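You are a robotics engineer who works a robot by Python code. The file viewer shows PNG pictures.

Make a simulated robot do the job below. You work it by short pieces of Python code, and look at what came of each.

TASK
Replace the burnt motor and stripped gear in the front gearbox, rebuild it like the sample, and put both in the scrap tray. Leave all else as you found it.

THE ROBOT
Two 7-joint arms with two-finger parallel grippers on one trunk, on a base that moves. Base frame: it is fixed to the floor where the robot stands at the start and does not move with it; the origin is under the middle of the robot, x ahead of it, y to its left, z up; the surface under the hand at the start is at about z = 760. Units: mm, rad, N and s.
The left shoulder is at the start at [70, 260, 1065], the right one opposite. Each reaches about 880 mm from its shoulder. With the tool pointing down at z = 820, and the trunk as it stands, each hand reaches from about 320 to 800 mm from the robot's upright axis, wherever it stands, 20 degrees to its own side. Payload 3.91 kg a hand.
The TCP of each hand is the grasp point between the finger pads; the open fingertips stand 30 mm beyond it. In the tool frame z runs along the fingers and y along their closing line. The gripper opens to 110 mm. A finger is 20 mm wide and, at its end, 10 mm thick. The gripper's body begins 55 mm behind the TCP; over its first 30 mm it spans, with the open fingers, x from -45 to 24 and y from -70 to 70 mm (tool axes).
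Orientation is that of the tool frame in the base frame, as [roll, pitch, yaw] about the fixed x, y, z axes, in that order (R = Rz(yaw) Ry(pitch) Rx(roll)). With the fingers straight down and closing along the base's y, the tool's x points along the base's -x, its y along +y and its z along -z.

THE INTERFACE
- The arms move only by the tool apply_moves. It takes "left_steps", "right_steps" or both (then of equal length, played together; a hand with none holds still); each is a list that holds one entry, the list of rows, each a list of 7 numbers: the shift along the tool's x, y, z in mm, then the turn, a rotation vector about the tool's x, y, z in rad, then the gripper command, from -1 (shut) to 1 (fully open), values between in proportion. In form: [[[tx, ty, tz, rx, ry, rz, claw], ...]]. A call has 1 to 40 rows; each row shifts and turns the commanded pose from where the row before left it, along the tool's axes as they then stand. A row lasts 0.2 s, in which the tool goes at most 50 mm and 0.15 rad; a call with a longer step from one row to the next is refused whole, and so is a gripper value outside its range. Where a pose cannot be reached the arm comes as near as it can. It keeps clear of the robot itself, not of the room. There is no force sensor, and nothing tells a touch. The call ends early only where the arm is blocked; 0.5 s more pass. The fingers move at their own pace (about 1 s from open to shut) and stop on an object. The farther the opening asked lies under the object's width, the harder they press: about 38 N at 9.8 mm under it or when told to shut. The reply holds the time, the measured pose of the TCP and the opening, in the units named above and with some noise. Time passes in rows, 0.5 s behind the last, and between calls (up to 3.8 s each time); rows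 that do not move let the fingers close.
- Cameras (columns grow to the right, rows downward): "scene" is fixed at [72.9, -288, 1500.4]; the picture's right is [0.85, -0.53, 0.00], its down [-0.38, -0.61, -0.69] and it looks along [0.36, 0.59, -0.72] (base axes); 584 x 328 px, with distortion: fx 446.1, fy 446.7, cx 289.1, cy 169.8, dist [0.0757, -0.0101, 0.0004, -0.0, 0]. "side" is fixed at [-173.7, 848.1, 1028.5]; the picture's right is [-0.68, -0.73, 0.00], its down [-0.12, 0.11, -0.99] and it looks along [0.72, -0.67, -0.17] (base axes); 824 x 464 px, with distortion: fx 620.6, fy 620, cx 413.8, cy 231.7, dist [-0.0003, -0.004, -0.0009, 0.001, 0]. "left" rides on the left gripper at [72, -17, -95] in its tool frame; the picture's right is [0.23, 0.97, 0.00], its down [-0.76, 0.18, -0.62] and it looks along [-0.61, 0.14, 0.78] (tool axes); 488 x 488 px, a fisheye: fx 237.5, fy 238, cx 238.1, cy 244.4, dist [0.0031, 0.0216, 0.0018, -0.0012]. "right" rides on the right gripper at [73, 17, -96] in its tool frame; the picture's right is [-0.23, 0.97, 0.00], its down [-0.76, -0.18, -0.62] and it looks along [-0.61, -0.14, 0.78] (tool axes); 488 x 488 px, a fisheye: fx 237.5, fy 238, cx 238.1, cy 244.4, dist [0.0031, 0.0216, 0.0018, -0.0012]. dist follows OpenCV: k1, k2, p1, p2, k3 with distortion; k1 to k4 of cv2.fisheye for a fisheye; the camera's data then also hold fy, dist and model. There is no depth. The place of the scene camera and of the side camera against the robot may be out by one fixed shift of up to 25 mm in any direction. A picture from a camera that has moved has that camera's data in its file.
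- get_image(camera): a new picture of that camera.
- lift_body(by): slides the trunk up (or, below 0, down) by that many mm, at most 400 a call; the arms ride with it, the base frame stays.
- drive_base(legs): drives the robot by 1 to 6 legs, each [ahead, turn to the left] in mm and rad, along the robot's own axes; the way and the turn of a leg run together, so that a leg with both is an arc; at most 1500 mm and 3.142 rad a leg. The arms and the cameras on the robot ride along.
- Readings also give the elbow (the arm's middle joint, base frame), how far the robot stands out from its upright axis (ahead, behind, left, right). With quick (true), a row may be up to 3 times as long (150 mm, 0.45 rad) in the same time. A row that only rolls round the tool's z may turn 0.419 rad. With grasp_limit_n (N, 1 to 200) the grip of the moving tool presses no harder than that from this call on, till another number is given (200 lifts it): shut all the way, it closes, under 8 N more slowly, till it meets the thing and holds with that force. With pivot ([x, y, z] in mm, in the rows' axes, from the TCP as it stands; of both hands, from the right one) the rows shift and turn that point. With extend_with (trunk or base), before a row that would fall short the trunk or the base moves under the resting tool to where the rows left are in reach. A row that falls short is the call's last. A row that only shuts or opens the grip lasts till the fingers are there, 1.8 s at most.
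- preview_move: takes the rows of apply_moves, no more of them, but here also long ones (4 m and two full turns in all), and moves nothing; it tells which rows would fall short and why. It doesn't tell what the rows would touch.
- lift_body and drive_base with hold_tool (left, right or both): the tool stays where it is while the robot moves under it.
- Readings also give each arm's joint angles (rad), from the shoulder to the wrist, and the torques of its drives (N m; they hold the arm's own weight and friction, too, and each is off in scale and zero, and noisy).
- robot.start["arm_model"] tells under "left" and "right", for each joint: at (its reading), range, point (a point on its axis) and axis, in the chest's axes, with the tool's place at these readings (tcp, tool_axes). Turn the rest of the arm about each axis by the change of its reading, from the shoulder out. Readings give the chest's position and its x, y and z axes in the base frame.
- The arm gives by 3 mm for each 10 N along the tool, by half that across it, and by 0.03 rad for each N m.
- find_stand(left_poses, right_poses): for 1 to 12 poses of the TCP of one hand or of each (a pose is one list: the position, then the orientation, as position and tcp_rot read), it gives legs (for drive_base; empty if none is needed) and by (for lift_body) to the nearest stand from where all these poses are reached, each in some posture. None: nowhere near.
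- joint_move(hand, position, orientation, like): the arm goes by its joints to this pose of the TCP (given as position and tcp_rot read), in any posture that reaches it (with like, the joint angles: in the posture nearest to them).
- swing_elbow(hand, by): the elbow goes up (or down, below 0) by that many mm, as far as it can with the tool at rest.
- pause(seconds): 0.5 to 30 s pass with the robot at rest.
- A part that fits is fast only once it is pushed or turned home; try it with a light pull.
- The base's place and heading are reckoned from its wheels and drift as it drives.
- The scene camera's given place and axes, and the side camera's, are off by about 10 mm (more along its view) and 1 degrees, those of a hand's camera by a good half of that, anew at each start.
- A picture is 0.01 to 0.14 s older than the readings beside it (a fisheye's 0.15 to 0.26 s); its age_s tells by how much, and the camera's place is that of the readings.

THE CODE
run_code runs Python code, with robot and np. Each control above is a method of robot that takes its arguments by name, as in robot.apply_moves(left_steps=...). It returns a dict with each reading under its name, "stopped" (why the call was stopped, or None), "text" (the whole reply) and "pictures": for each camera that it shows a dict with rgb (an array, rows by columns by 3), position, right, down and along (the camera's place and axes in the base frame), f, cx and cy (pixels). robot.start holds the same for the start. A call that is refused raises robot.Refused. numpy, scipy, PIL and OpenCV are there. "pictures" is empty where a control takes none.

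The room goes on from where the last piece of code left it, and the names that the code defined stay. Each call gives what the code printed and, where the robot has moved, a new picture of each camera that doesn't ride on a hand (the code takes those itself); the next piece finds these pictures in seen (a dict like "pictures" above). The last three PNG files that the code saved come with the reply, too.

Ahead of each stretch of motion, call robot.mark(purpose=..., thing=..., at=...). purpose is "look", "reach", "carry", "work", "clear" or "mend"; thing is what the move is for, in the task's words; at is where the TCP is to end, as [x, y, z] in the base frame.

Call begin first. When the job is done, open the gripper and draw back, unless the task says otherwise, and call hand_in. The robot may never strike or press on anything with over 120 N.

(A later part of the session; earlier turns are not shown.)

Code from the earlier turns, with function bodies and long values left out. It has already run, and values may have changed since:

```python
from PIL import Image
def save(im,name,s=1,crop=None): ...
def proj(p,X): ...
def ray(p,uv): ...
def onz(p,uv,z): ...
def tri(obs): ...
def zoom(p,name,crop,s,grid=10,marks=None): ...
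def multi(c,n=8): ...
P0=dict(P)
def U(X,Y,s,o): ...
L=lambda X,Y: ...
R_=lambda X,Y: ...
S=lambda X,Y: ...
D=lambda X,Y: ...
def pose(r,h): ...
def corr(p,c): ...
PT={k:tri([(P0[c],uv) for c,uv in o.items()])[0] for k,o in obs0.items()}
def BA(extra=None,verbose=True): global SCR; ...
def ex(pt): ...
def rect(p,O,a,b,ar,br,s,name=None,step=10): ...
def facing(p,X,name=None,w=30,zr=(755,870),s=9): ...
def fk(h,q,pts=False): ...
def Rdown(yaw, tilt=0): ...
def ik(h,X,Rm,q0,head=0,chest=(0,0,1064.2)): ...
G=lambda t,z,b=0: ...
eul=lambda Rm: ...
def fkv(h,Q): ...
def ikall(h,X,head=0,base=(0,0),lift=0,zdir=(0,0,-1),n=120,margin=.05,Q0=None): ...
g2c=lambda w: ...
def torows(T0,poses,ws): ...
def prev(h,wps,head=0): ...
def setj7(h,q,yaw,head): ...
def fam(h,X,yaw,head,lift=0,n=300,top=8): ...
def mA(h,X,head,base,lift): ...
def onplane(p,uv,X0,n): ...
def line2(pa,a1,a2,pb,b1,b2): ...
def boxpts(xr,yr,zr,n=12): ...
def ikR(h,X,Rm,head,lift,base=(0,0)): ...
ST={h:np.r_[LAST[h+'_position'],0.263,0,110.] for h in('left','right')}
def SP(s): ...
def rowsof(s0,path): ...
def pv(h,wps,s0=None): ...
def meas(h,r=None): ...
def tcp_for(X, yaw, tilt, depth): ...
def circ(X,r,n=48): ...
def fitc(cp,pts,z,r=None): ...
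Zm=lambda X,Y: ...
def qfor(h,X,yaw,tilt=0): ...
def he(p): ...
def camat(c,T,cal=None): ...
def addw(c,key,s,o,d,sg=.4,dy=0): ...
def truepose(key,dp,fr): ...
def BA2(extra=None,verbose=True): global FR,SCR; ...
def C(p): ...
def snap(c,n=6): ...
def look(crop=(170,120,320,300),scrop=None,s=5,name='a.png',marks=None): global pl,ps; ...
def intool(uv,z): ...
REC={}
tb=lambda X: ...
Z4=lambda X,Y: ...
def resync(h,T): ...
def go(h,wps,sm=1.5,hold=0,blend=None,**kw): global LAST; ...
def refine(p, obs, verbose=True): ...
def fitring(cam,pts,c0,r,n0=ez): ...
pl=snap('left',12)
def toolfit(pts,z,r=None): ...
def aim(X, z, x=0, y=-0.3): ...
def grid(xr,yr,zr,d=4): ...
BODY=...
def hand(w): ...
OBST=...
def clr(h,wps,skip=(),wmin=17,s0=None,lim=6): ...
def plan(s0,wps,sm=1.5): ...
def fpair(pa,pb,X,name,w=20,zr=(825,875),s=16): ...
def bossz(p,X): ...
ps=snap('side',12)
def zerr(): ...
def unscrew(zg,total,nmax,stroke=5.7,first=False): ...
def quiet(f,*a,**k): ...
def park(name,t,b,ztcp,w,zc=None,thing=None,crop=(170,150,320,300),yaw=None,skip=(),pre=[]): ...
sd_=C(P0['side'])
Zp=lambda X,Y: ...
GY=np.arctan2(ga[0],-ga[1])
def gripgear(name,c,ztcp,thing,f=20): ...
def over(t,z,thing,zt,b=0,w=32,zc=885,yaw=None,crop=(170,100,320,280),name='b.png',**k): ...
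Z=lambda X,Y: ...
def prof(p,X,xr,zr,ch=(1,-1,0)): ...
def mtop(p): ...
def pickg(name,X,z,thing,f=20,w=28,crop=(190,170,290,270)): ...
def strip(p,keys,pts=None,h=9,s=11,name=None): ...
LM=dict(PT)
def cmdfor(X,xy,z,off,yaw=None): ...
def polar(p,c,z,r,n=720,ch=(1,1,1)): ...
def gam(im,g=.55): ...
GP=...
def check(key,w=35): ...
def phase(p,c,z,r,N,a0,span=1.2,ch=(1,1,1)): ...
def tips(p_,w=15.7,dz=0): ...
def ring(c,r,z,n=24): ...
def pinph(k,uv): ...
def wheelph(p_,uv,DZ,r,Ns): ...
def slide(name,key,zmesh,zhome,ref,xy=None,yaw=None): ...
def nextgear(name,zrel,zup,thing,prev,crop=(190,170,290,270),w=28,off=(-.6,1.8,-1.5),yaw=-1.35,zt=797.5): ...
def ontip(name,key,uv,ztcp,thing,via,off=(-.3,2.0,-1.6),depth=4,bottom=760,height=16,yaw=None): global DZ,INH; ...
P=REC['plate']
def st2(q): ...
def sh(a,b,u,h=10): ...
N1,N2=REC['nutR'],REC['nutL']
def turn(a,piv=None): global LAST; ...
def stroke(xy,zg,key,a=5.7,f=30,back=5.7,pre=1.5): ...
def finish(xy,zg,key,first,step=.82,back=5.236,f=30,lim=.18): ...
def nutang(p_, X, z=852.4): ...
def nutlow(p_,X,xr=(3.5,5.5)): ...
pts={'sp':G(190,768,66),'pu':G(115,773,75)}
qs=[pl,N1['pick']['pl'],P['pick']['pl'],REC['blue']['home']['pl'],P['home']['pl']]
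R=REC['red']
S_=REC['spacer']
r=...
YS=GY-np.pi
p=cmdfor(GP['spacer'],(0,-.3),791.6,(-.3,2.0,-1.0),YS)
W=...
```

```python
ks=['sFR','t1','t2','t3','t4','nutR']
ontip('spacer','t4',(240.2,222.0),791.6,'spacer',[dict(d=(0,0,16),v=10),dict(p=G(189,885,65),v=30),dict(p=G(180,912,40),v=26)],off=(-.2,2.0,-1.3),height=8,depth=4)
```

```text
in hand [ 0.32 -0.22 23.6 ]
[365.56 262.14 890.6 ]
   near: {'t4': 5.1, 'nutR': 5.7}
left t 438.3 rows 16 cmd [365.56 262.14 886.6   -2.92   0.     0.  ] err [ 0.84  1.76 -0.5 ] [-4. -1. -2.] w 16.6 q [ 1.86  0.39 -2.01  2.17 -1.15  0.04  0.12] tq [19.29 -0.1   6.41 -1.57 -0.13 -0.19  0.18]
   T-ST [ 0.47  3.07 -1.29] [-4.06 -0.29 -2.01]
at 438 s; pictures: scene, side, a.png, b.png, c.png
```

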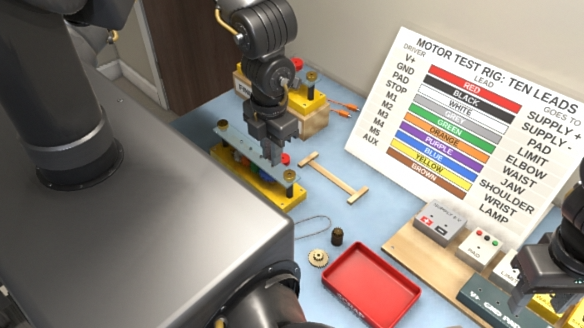

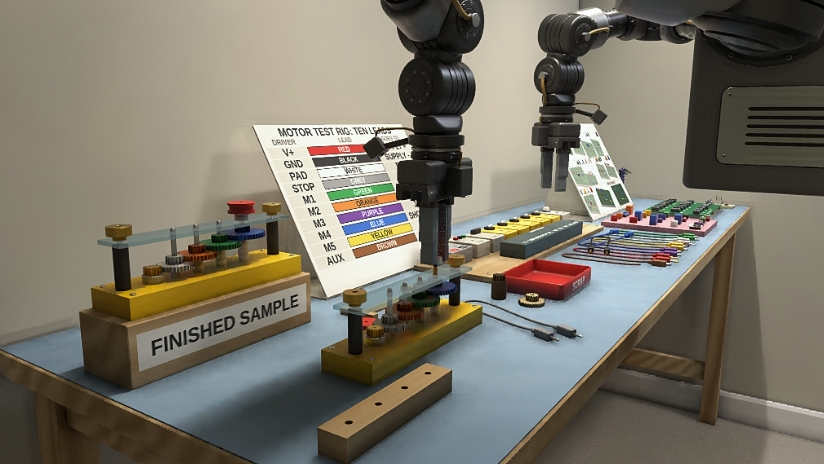

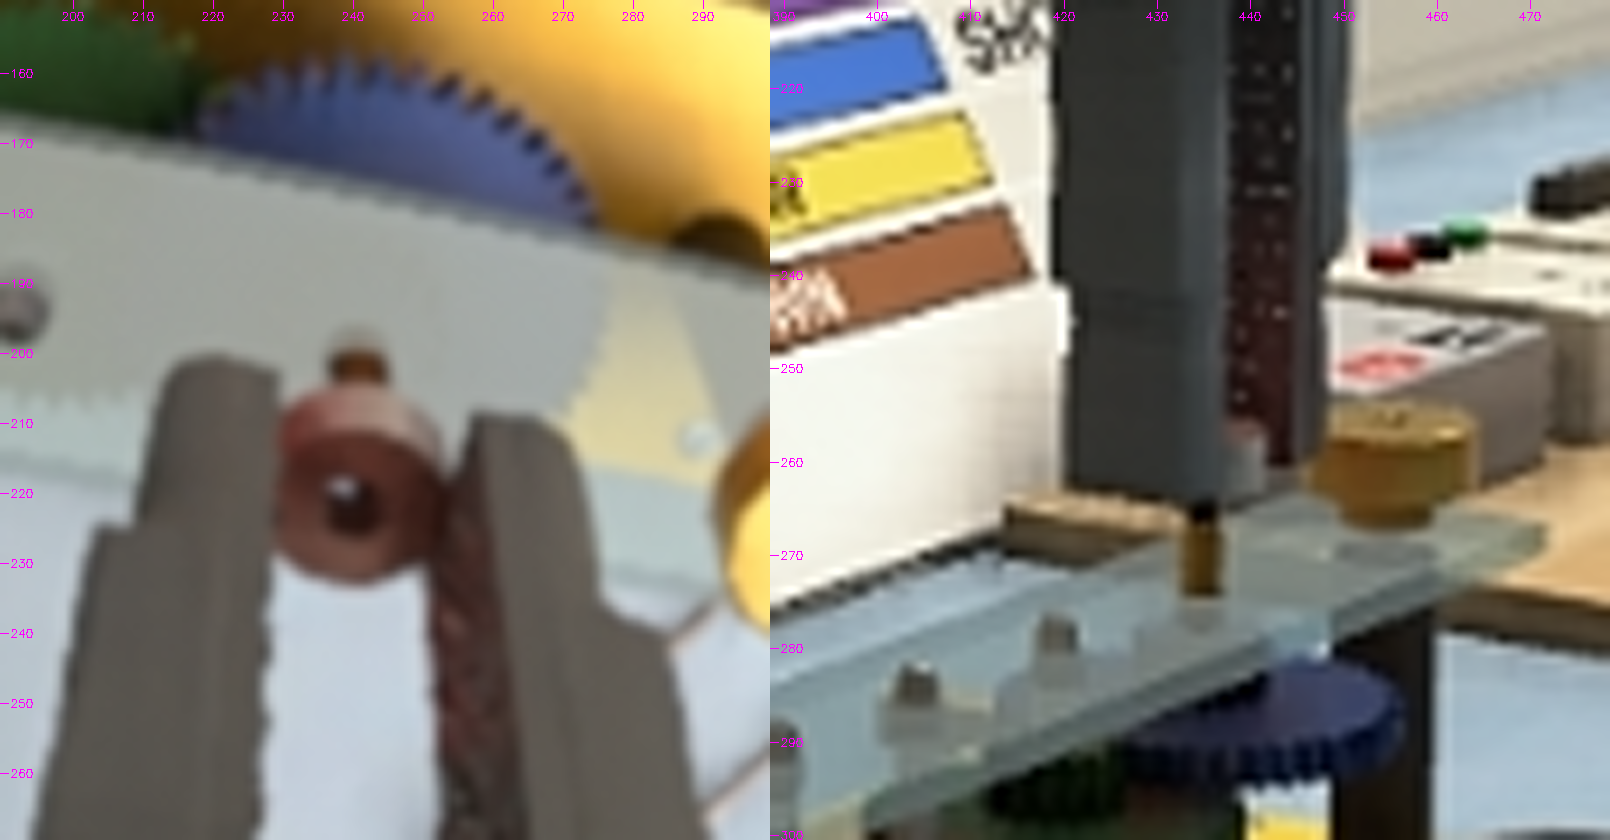

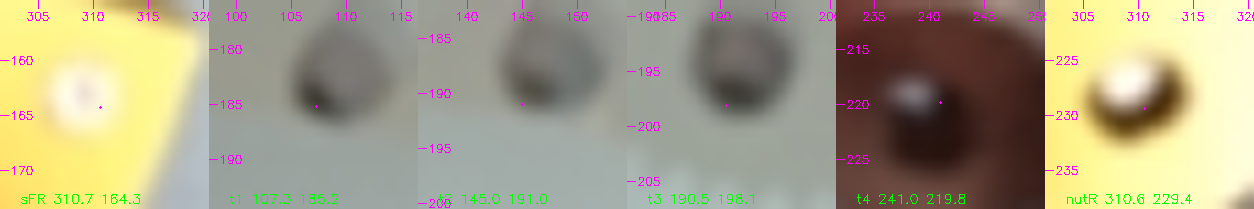

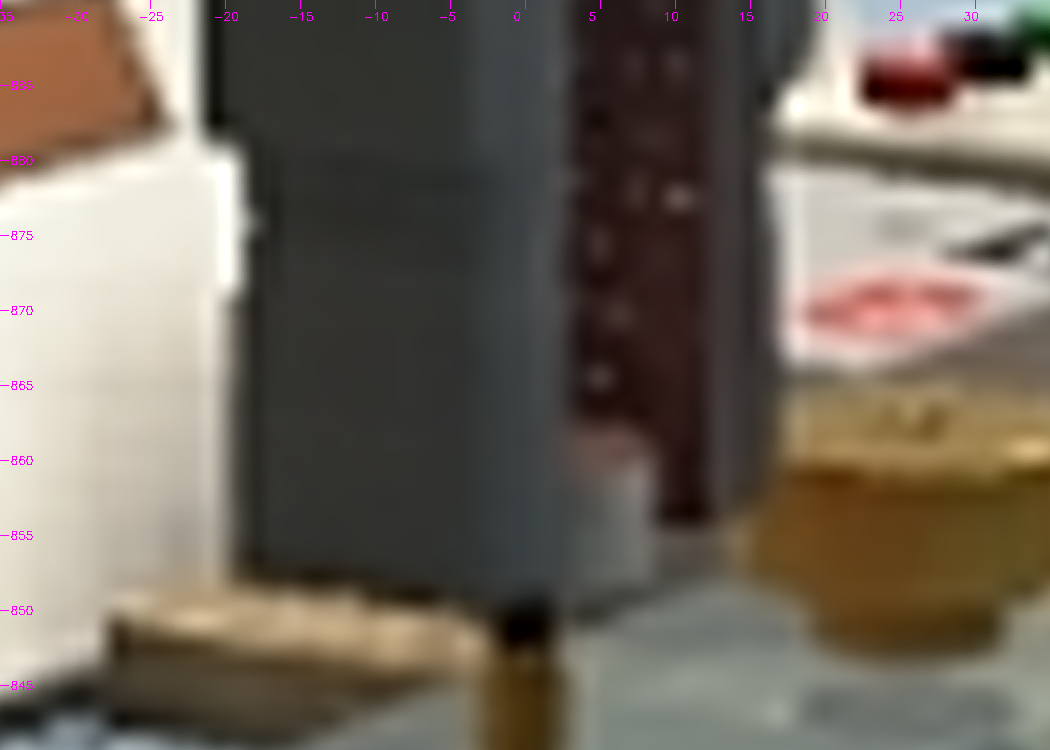

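```python
robot.mark(purpose='work',thing='spacer',at=[365.5,262.3,871])
go('left',[dict(p=[365.45,262.3,877.5],v=3)],sm=.8)
e=zerr();print(e)
if e<.5: go('left',[dict(z=870.8,v=3)],sm=.8,hold=1)
look(crop=(205,185,275,255),s=10,name='a.png')
Image.fromarray(np.hstack([facing(q,LM['t4'],w=28,zr=(825,880),s=12) for q in [ps,S_['ps']]])).save('c.png')
```

```text
left t 439.4 rows 4 cmd [365.45 262.3  877.5   -2.92   0.     0.  ] err [-0.25  2.6  -0.7 ] [-4. -1. -2.] w 16.6 q [ 1.84  0.39 -2.01  2.17 -1.15  0.02  0.12] tq [19.16  0.19  6.33 -1.11 -0.11 -0.16  0.2 ]
-0.46684013168191996
left t 440.4 rows 5 cmd [365.45 262.3  870.8   -2.92   0.     0.  ] err [ 0.95  2.4  -1.1 ] [-4. -1. -2.] w 16.6 q [ 1.83  0.38 -2.02  2.16 -1.15  0.01  0.11] tq [18.61  0.07  6.13 -1.57 -0.09 -0.01  0.21]
   T-ST [ 0.63  3.17 -1.01] [-4.09 -0.59 -1.33]
at 440 s; pictures: scene, side, a.png, c.png
```

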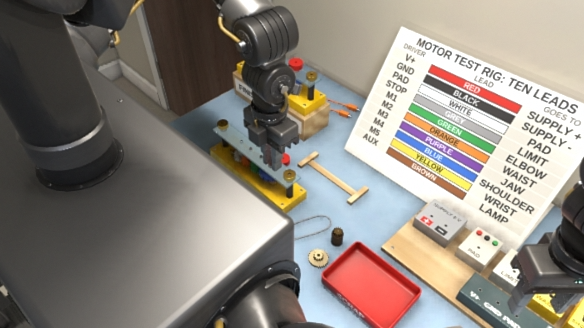

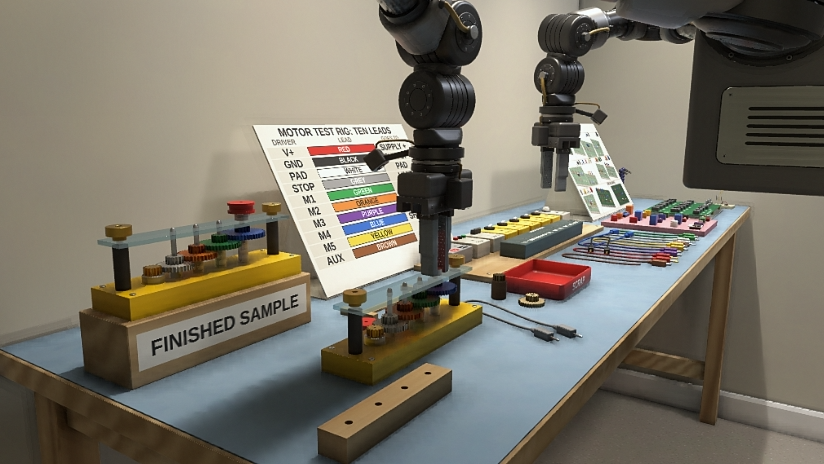

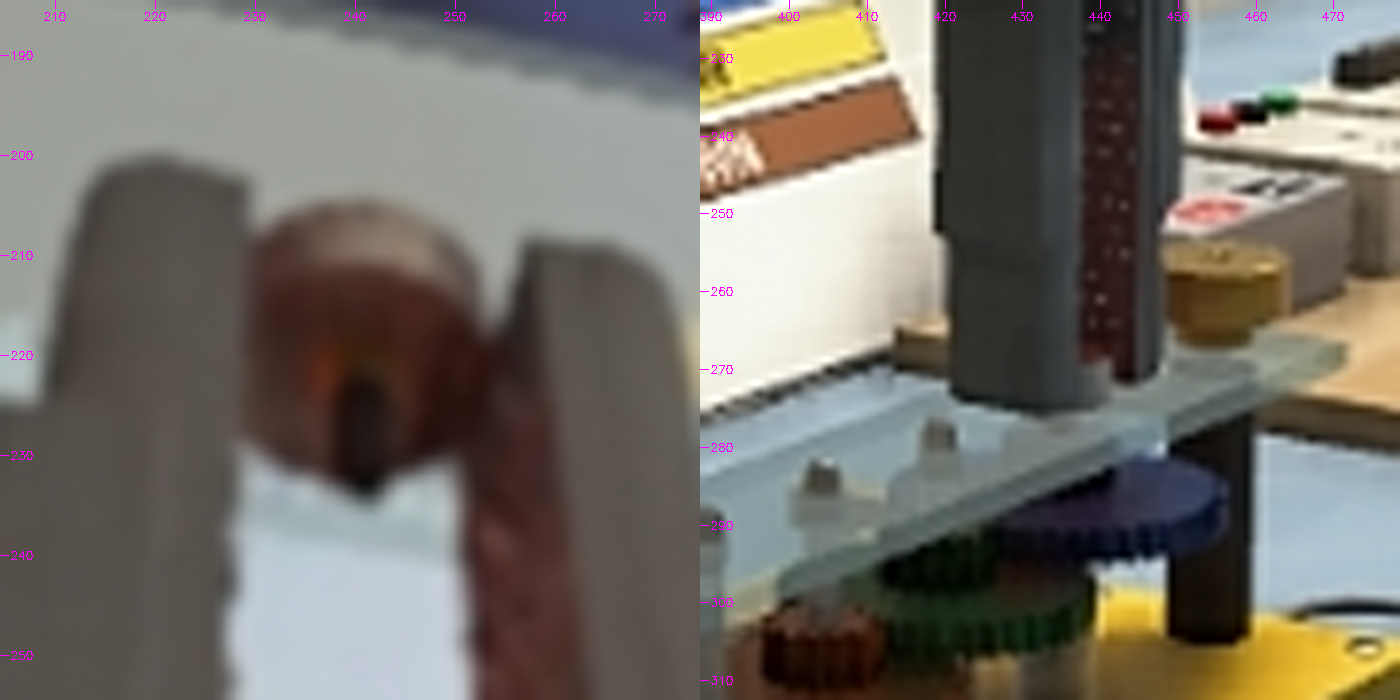

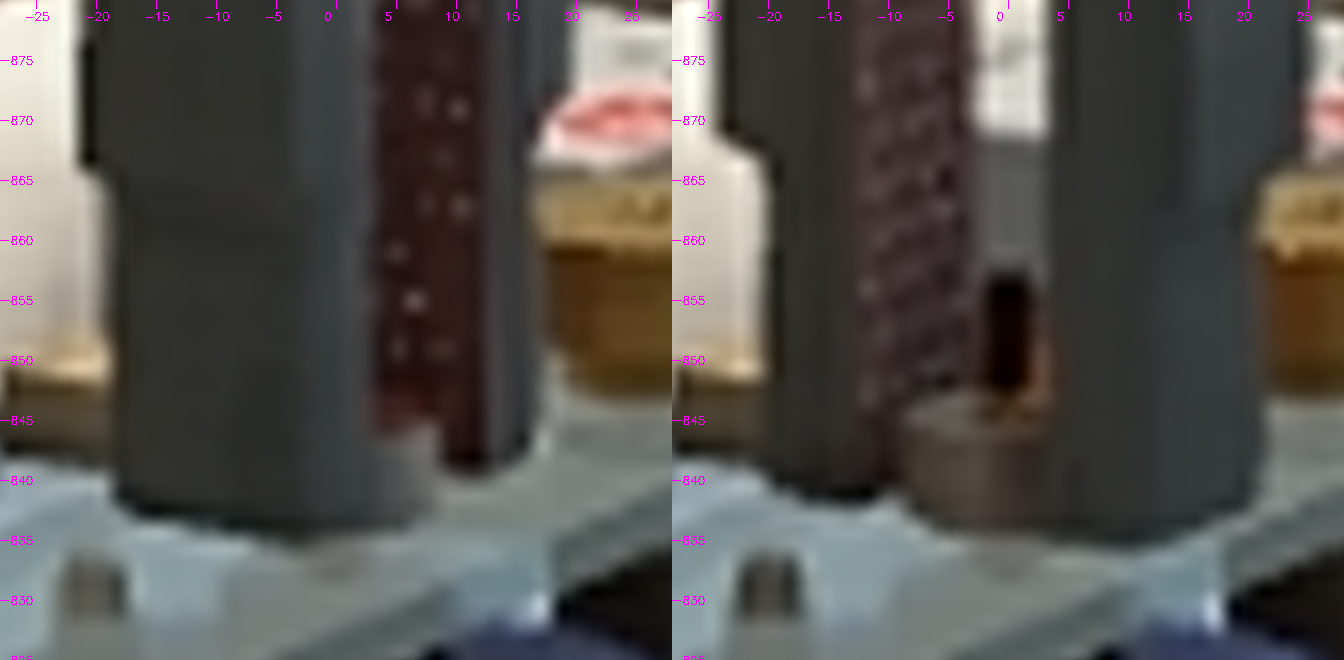

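```python
robot.mark(purpose='clear',thing='spacer',at=[365.5,262.3,897])
go('left',[dict(w=28,n=1)],sm=0)
look(crop=(205,185,275,255),s=10,name='b.png');S_['home']=dict(ST=ST['left'].copy(),pl=pl,ps=ps)
OBST['spacerh']=(165.2,0,9,838,846)
YP=-3.4
p=cmdfor(GP['red'],(0,-.3),791.4,(0,2.2,-1.1),YP);print(p)
W=[dict(d=(0,0,26),v=14),dict(p=G(135,895,50),v=26,yaw=-3.2,om=.145,w=46),dict(p=p+[0,0,45],v=26,yaw=YP),dict(p=p+[0,0,10],v=20),dict(p=p,v=4.5)]
near=clr('left',W,skip=('red',),lim=10);assert all(v>3 or k in('plate',) for k,v in near.items())
robot.mark(purpose='reach',thing='red pulley',at=list(p))
go('left',W,sm=1.3)
go('left',[dict(w=0,n=1)],sm=0,grasp_limit_n=30)
look(crop=(200,185,280,265),s=10,name='a.png');R['pick']=dict(ST=ST['left'].copy(),pl=pl,ps=ps);OBST.pop('red')
Image.fromarray(np.hstack([facing(q,LM['t4'],w=20,zr=(825,870),s=16) for q in [ps,S_['ps'],P0['side']]])).save('c.png')
```

```text
left t 441.4 rows 1 cmd [365.45 262.3  870.8   -2.92   0.    28.  ] err [-0.35  2.9  -0.9 ] [-4. -1. -2.] w 27.8 q [ 1.83  0.38 -2.02  2.16 -1.15  0.01  0.11] tq [19.38  0.38  6.56 -1.61 -0.08 -0.18  0.15]
   T-ST [-0.32  4.34 -0.98] [-3.53 -0.68 -1.55]
[427.98 325.89 792.5 ]
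   near: {'t3': 9.6, 't4': 6.2, 'bluepin': 7.7, 'plate': 1.1, 'spacerh': 4.6}
left t 444.2 rows 12 cmd [427.98 325.89 792.5   -3.4    0.    46.  ] err [ 0.82  3.21 -1.2 ] [-0.  1. -4.] w 45.9 q [ 1.7   0.42 -2.17  1.8  -1.02  0.   -0.75] tq [21.12  0.09  6.59 -1.28 -0.11 -0.03  0.16]
left t 445.2 rows 1 cmd [427.98 325.89 792.5   -3.4    0.     0.  ] err [ 0.82  3.41 -1.5 ] [-0.  1. -4.] w 32.5 q [ 1.7   0.42 -2.17  1.8  -1.02  0.   -0.75] tq [21.3  -0.17  6.85 -1.29 -0.14 -0.01  0.18]
   T-ST [ 0.25  4.32 -1.2 ] [ 0.07  2.1  -3.59]
at 445 s; pictures: scene, side, b.png, a.png, c.png
```

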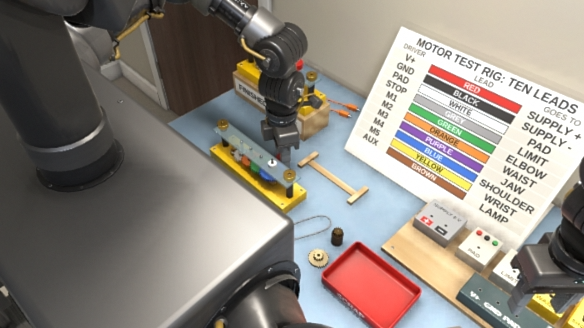

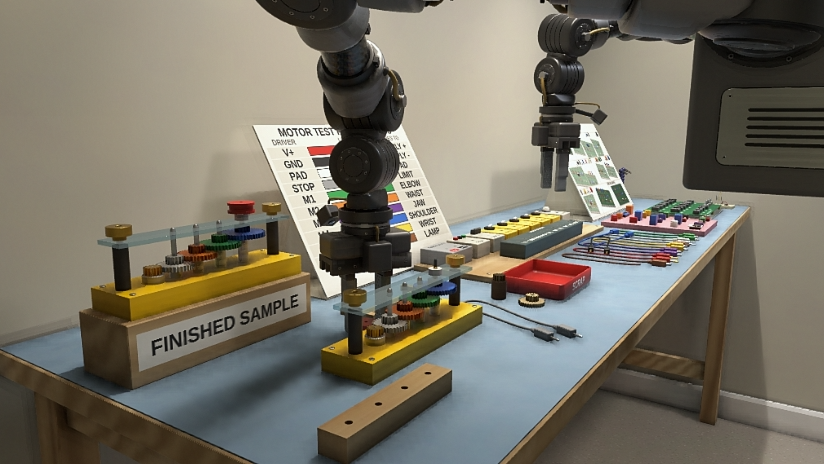

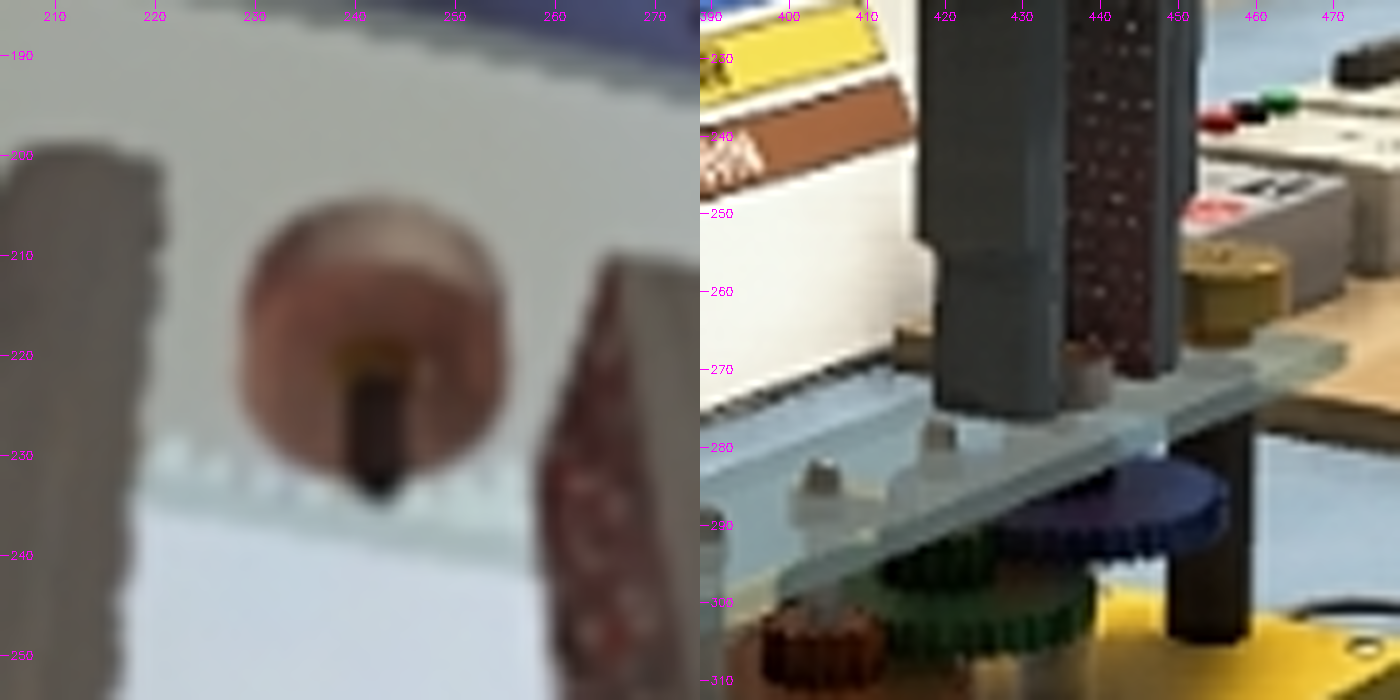

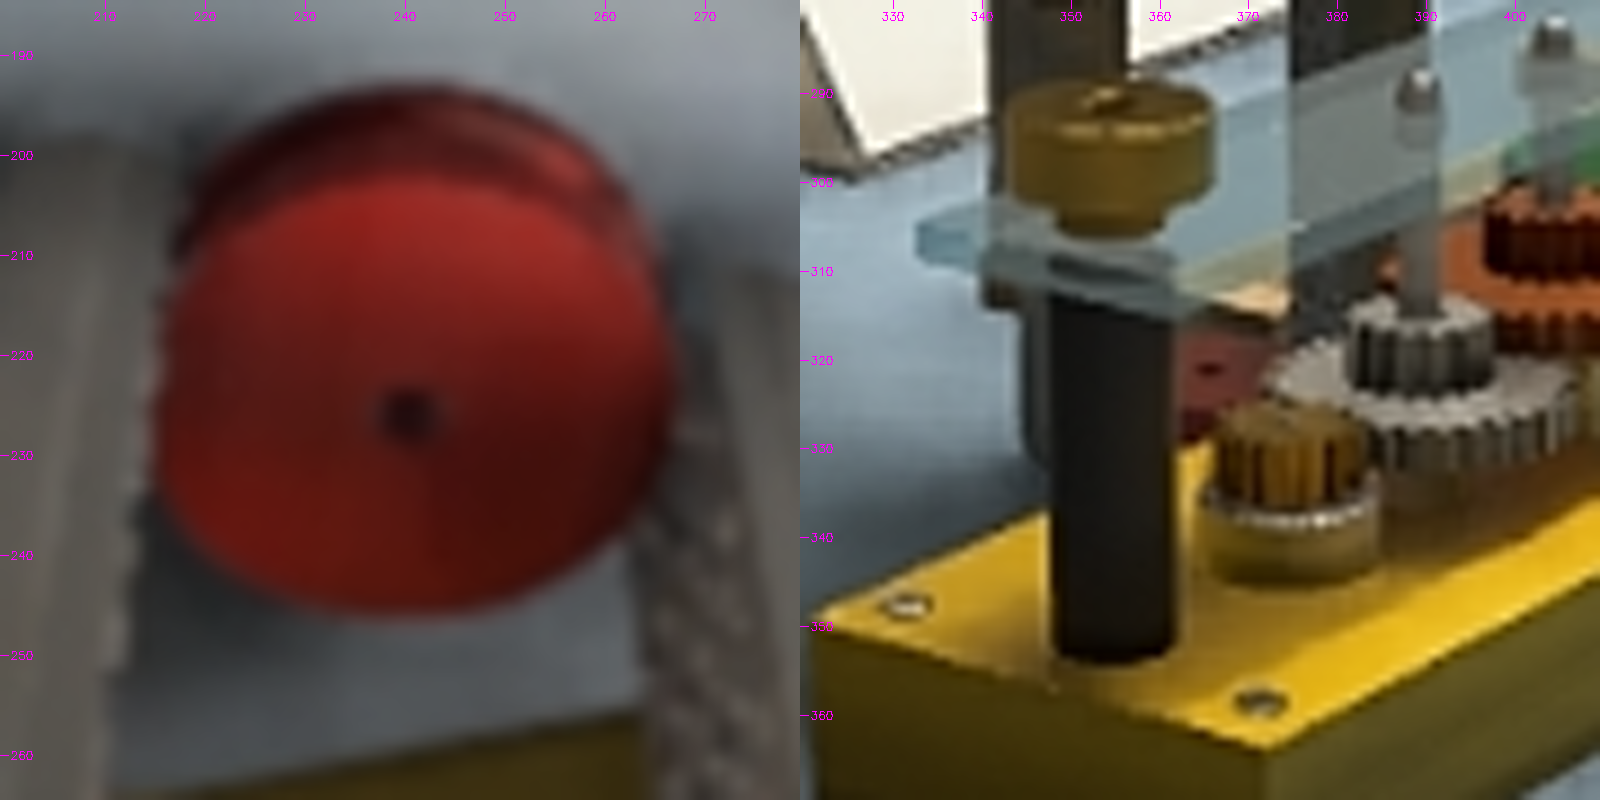

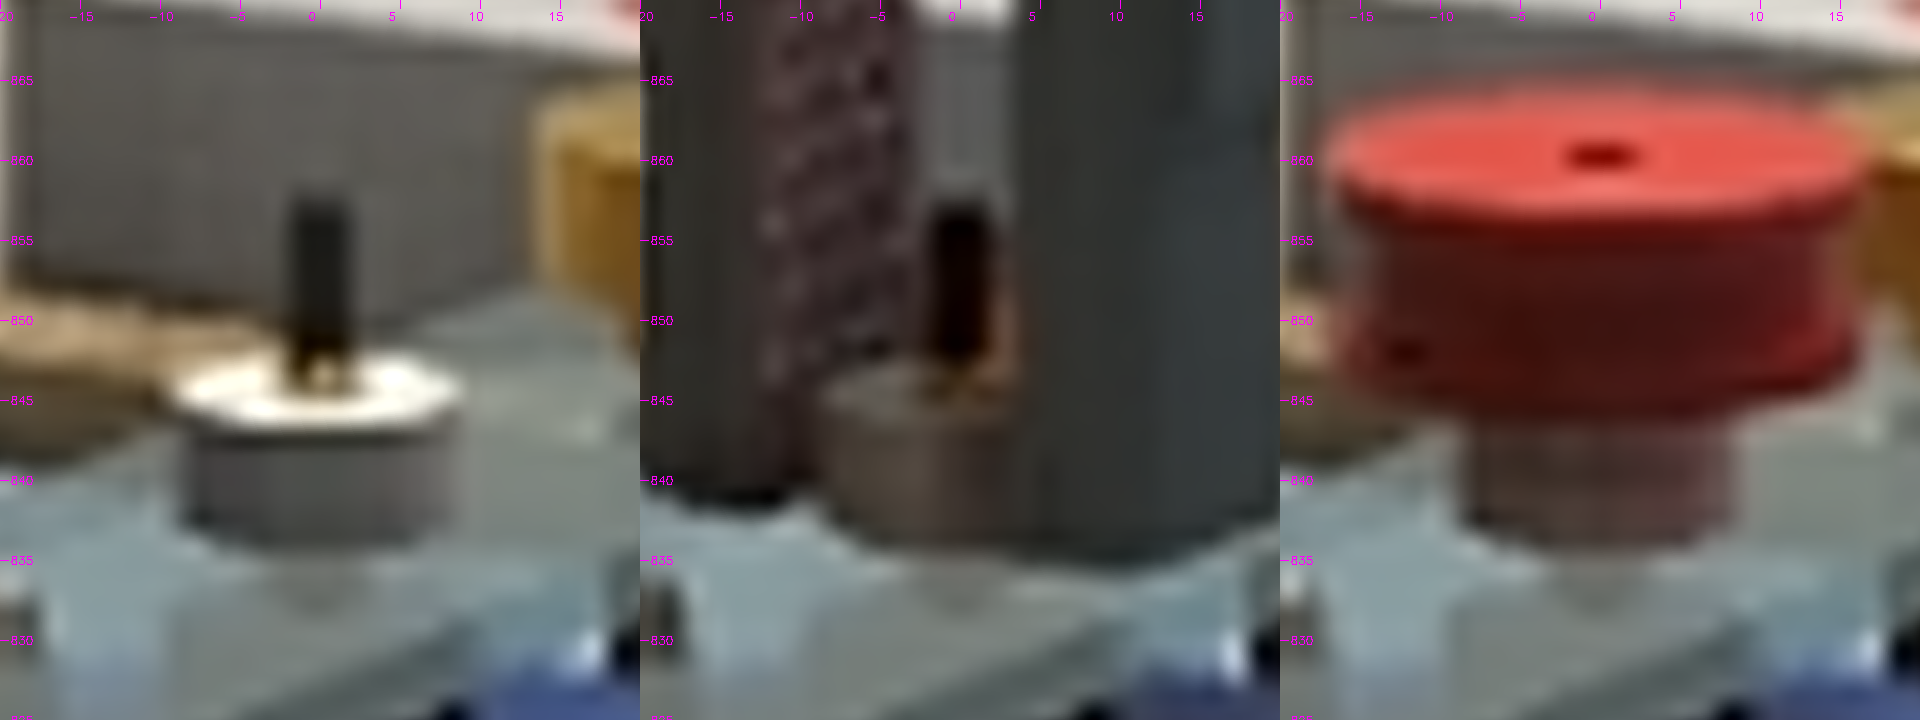

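```python
q=S_['home']['pl'];t,A=q['T']
sh_=intool((241.9,222.0),t[2]-847);tip_=intool((242.2,232.5),t[2]-857.3);print('shaft in tool',sh_,tip_,'world',t+A@sh_,t+A@tip_,'cmd',q['ST'][:3]+A@tip_)
ks=['sFR','sNR','t1','t2','t3','t4','nutR']
ontip('red','t4',(240.3,226.2),791.4,'red pulley',[dict(d=(0,0,16),v=10),dict(p=G(118,880,74),v=30),dict(p=G(135,912,48),v=26)],off=(0,2.8,-1.2),height=13,depth=-2.2)
```

```text
shaft in tool [ 1.09  0.71 22.82] [ 0.45  0.89 12.52] world [366.36 266.1  847.  ] [365.78 265.82 857.3 ] cmd [366.1  261.49 858.29]
in hand [ 0.7 -0.3 18.4]
[364.88 261.53 890.3 ]
   near: {'t4': 4.4}
left t 448.3 rows 14 cmd [364.88 261.53 892.5   -3.4    0.     0.  ] err [-1.28  1.87 -1.1 ] [-0.  1. -4.] w 32.5 q [ 1.89  0.38 -2.03  2.18 -1.13  0.06 -0.35] tq [19.25  0.06  6.64 -1.14 -0.15 -0.13  0.23]
   T-ST [-1.06  2.02 -1.58] [ 0.22  1.65 -2.58]
at 448 s; pictures: scene, side, a.png, b.png, c.png
```

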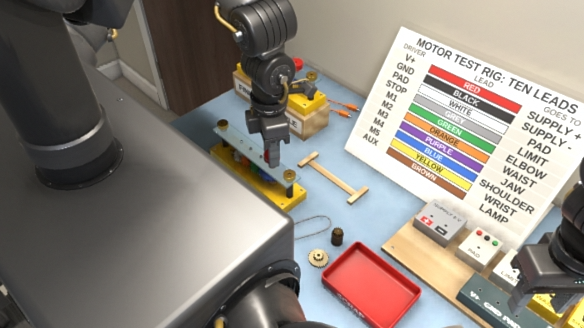

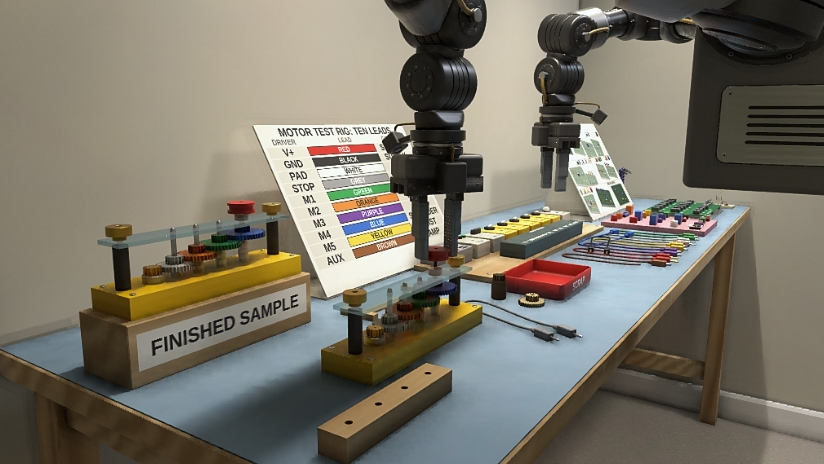

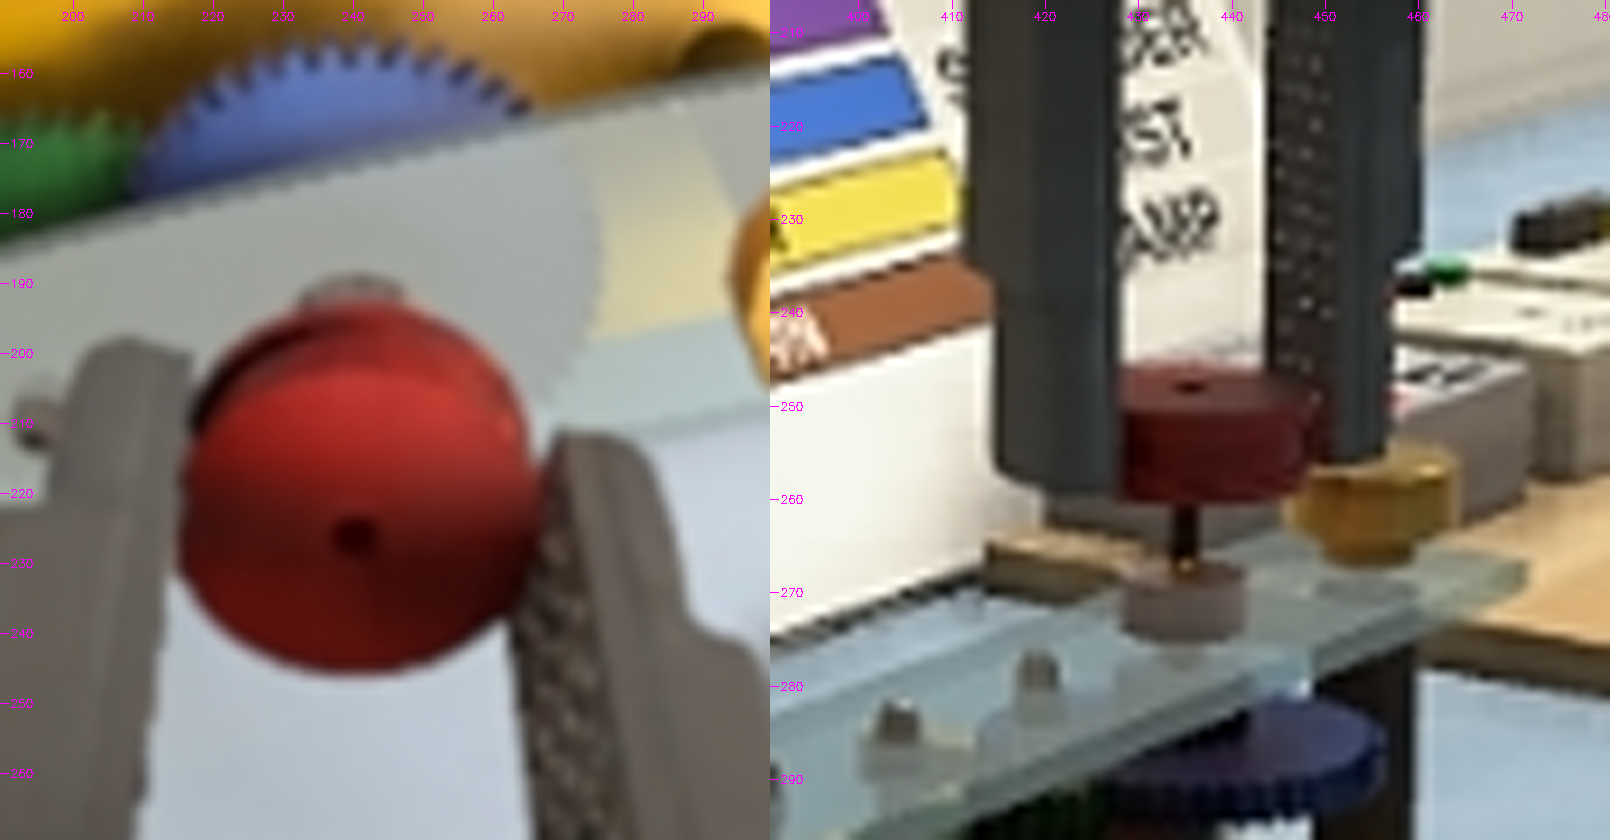

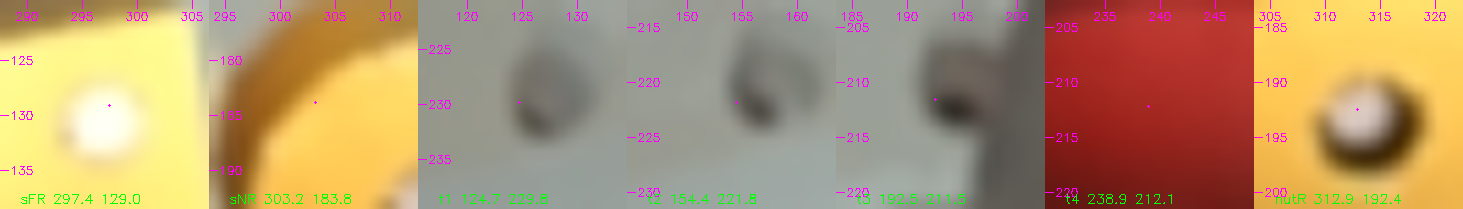

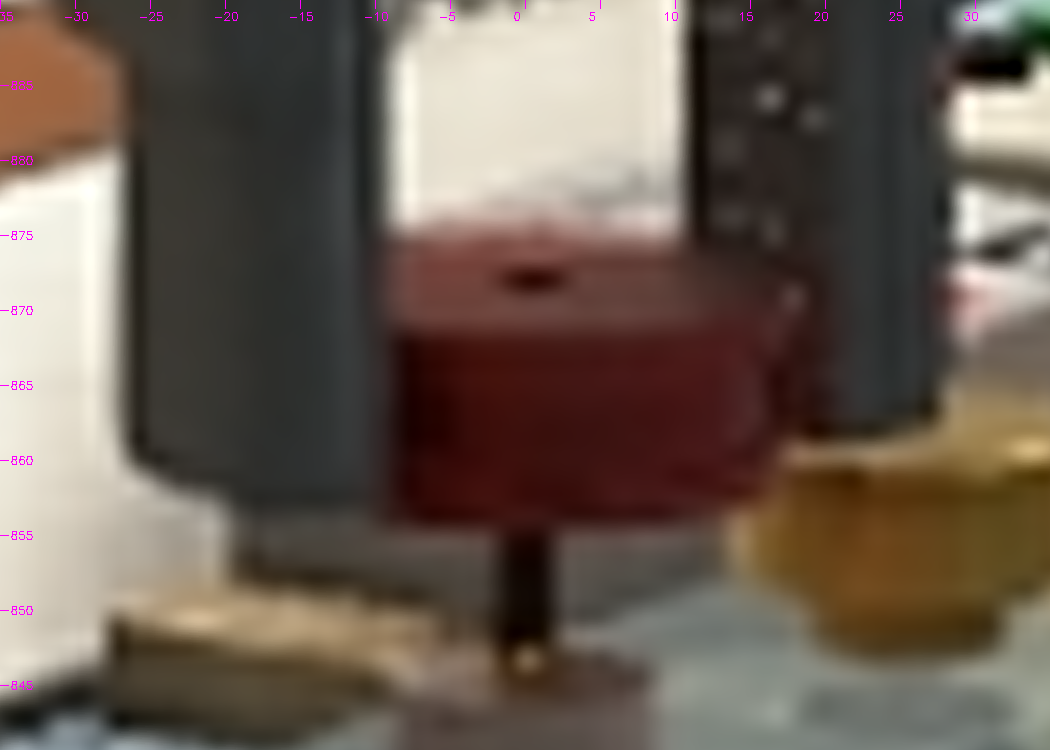

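```python
strip(S_['home']['pl'],ks,LM,name='a.png',h=10,s=11)
t,A=refine(pl,[(PT['sFR'],(296.7,130.5)),(PT['nutR'],(314.0,193.8)),(LM['t2'],(156.2,222.3)),(LM['t3'],(194,212.3)),(LM['t1'],(126,231.3))])
B=t+A@np.r_[intool((240.3,226.2),t[2]-872.2)[:2],31];print(B,tb(B),t)
top=tri([(C(pl),np.array([240.3,226.2])),(sd_,proj(sd_,np.r_[LM['t4'][:2]+.45*np.array([-.735,-.678]),872.2])[0])]);print(top)
```

```text
refine [ 1.27  0.77  0.54 -1.03 -0.44 -0.58] res [ 1.19 -0.19 -0.54 -0.17 -0.41  0.51 -0.23  0.29  0.11 -0.56] true-ST [ 0.22  2.79 -1.04]
[365.19 264.4  860.46] [165.1   -0.48 860.46] [365.09 264.31 891.46]
(array([365.16, 264.36, 872.22]), [array([0.1, 0.1]), array([-0.1,  0. ])])
at 448 s; pictures: a.png
```

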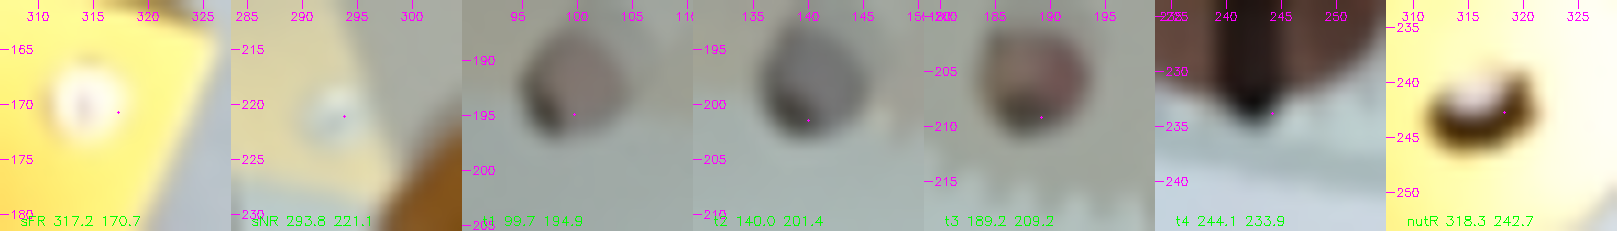

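```python
robot.mark(purpose='work',thing='red pulley',at=[365.3,261.6,880])
go('left',[dict(p=[365.3,261.65,891.5],n=1),dict(z=886.5,v=1.7)],sm=.6,hold=1)
check('t4',w=30)
```

```text
left t 449.7 rows 6 cmd [365.3  261.65 886.5   -3.4    0.     0.  ] err [-1.2   2.15 -1.  ] [ 0.  3. -4.] w 32.5 q [ 1.87  0.38 -2.03  2.17 -1.13  0.04 -0.35] tq [19.66  0.3   6.59 -1.07 -0.09 -0.16  0.22]
   T-ST [-0.42  3.18 -1.77] [-0.13  4.06 -3.21]
at 450 s; pictures: scene, side, a.png, b.png, c.png
```

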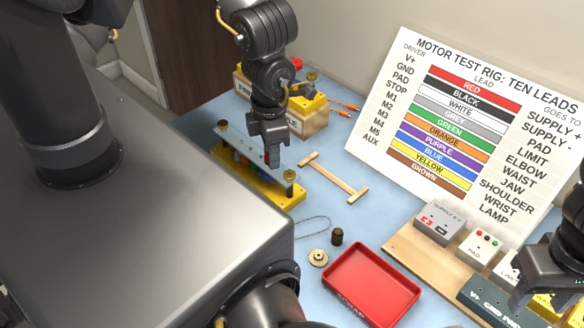

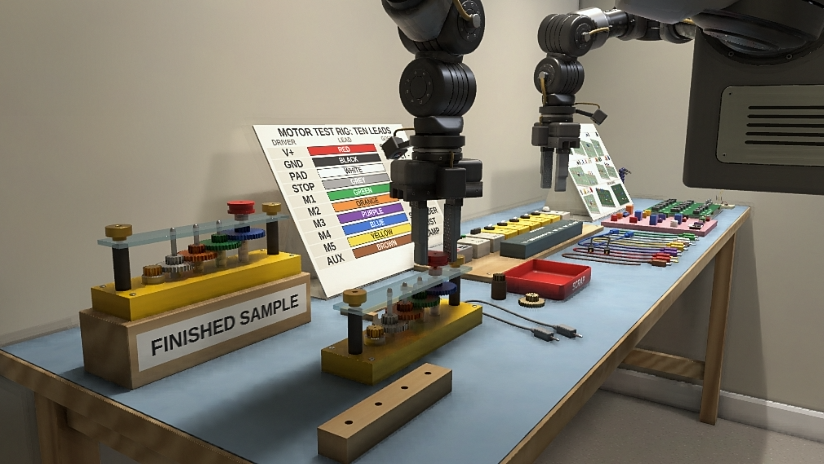

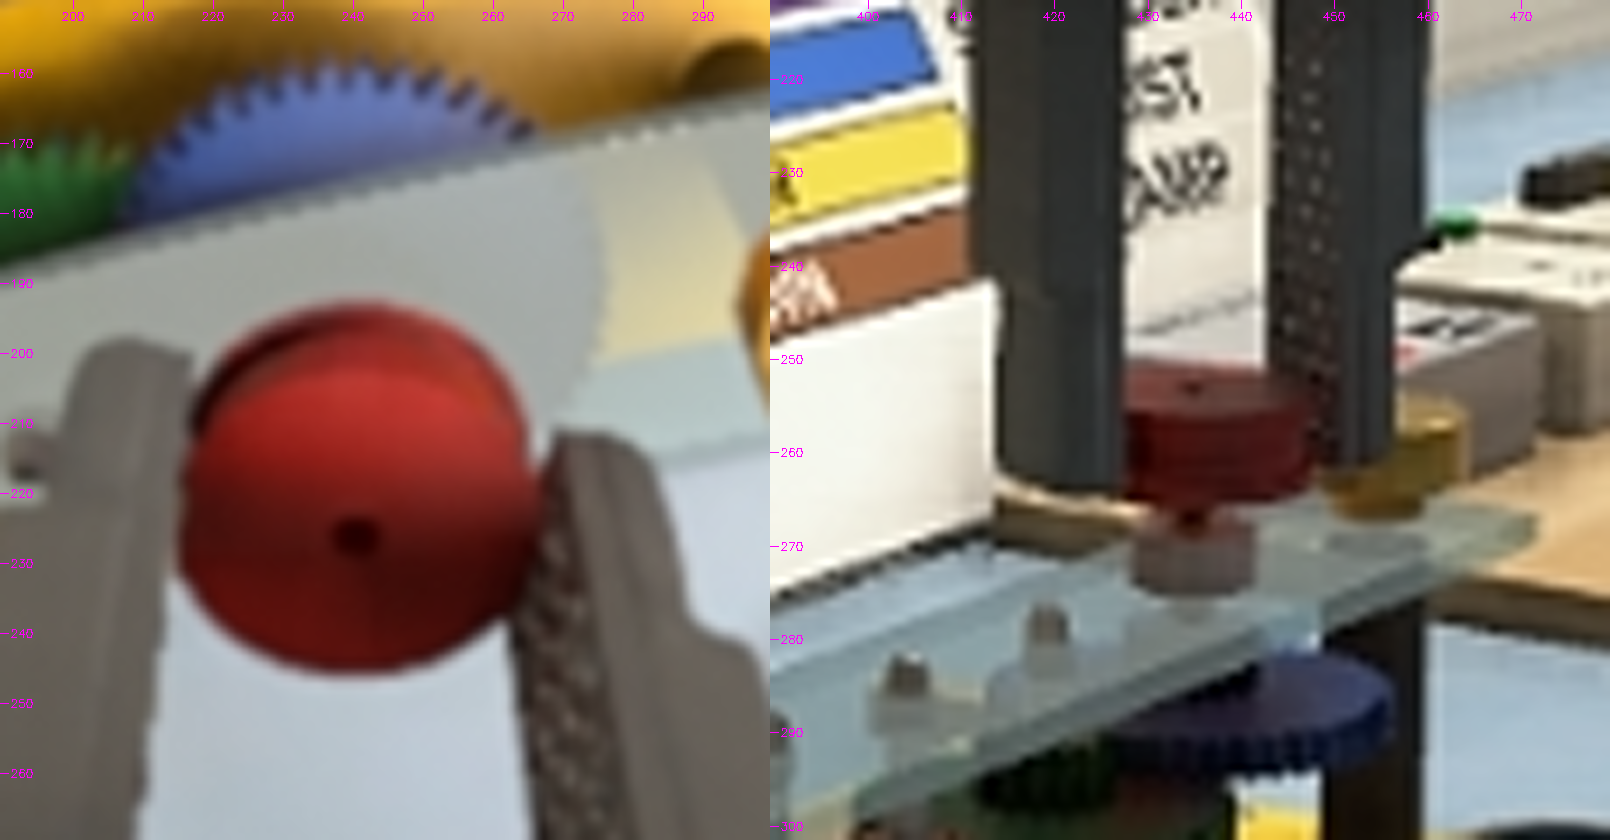

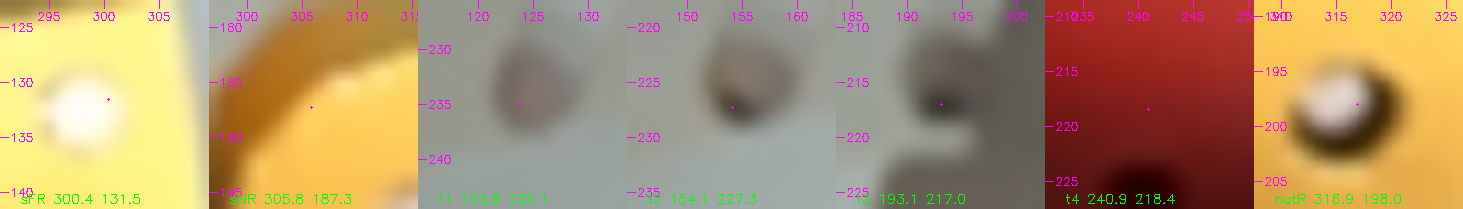

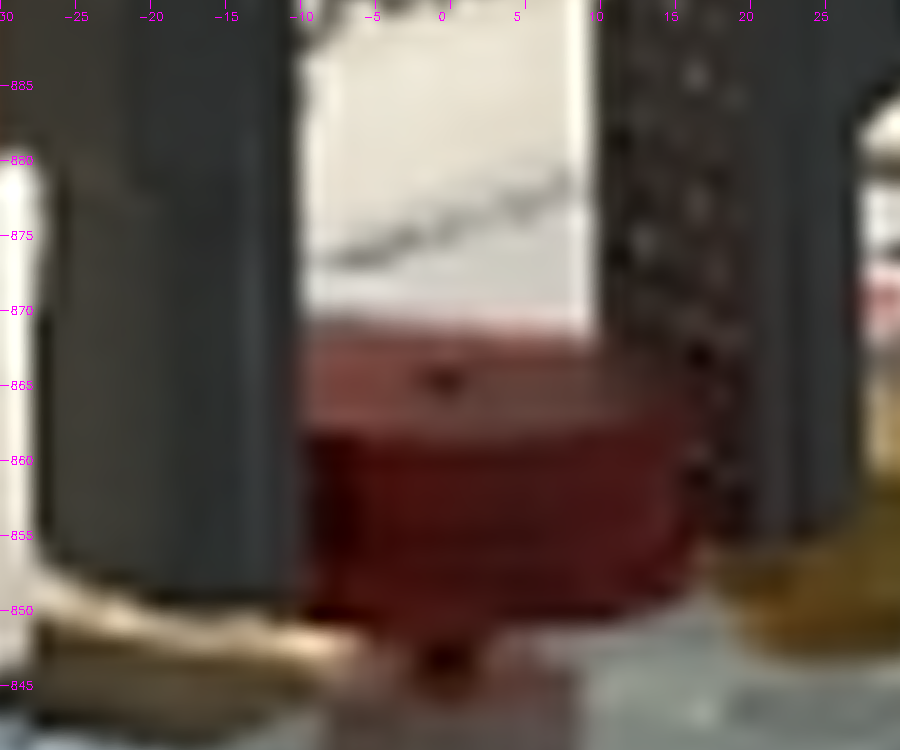

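```python
def ptop(p_):
    Z,v=prof(p_,LM['t4'],(-4,4),(862,872),ch=(1,-1,0));lo=v[:10].mean();hi=v[-30:].mean();return round(Z[np.argmax(v<(lo+hi)/2)],2)
def pfront(p_):
    Z,v=prof(p_,LM['t4'],(-4,4),(852.5,859.5),ch=(0,1,1));lo=v[:20].mean();hi=v[-20:].mean();return round(Z[np.argmax(v>(lo+hi)/2)],2)
print('home',ptop(P0['side']),pfront(P0['side']),ptop(R['ps']),pfront(R['ps']))
go('left',[dict(p=[365.2,261.6,874.5],v=2.4)],sm=.8,hold=2)
look(crop=(190,150,300,270),s=7,name='a.png');R['press']=dict(ST=ST['left'].copy(),pl=pl,ps=ps);print(ptop(ps),pfront(ps))
Image.fromarray(np.hstack([facing(q,LM['t4'],w=20,zr=(825,875),s=15) for q in [ps,R['ps'],P0['side']]])).save('c.png')
```

```text
home 864.5 856.75 864.35 856.65
left t 451.4 rows 8 cmd [365.2 261.6 874.5  -3.4   0.    0. ] err [-0.8  1.8  6. ] [ 2. -3. -4.] w 32.5 q [ 1.86  0.37 -2.04  2.17 -1.13  0.03 -0.36] tq [14.42  0.11  3.09 -0.5   0.11 -0.17  0.24]
   T-ST [-0.89  2.61  5.82] [ 2.44 -1.61 -3.38]
864.25 856.65
at 451 s; pictures: scene, side, a.png, c.png
```

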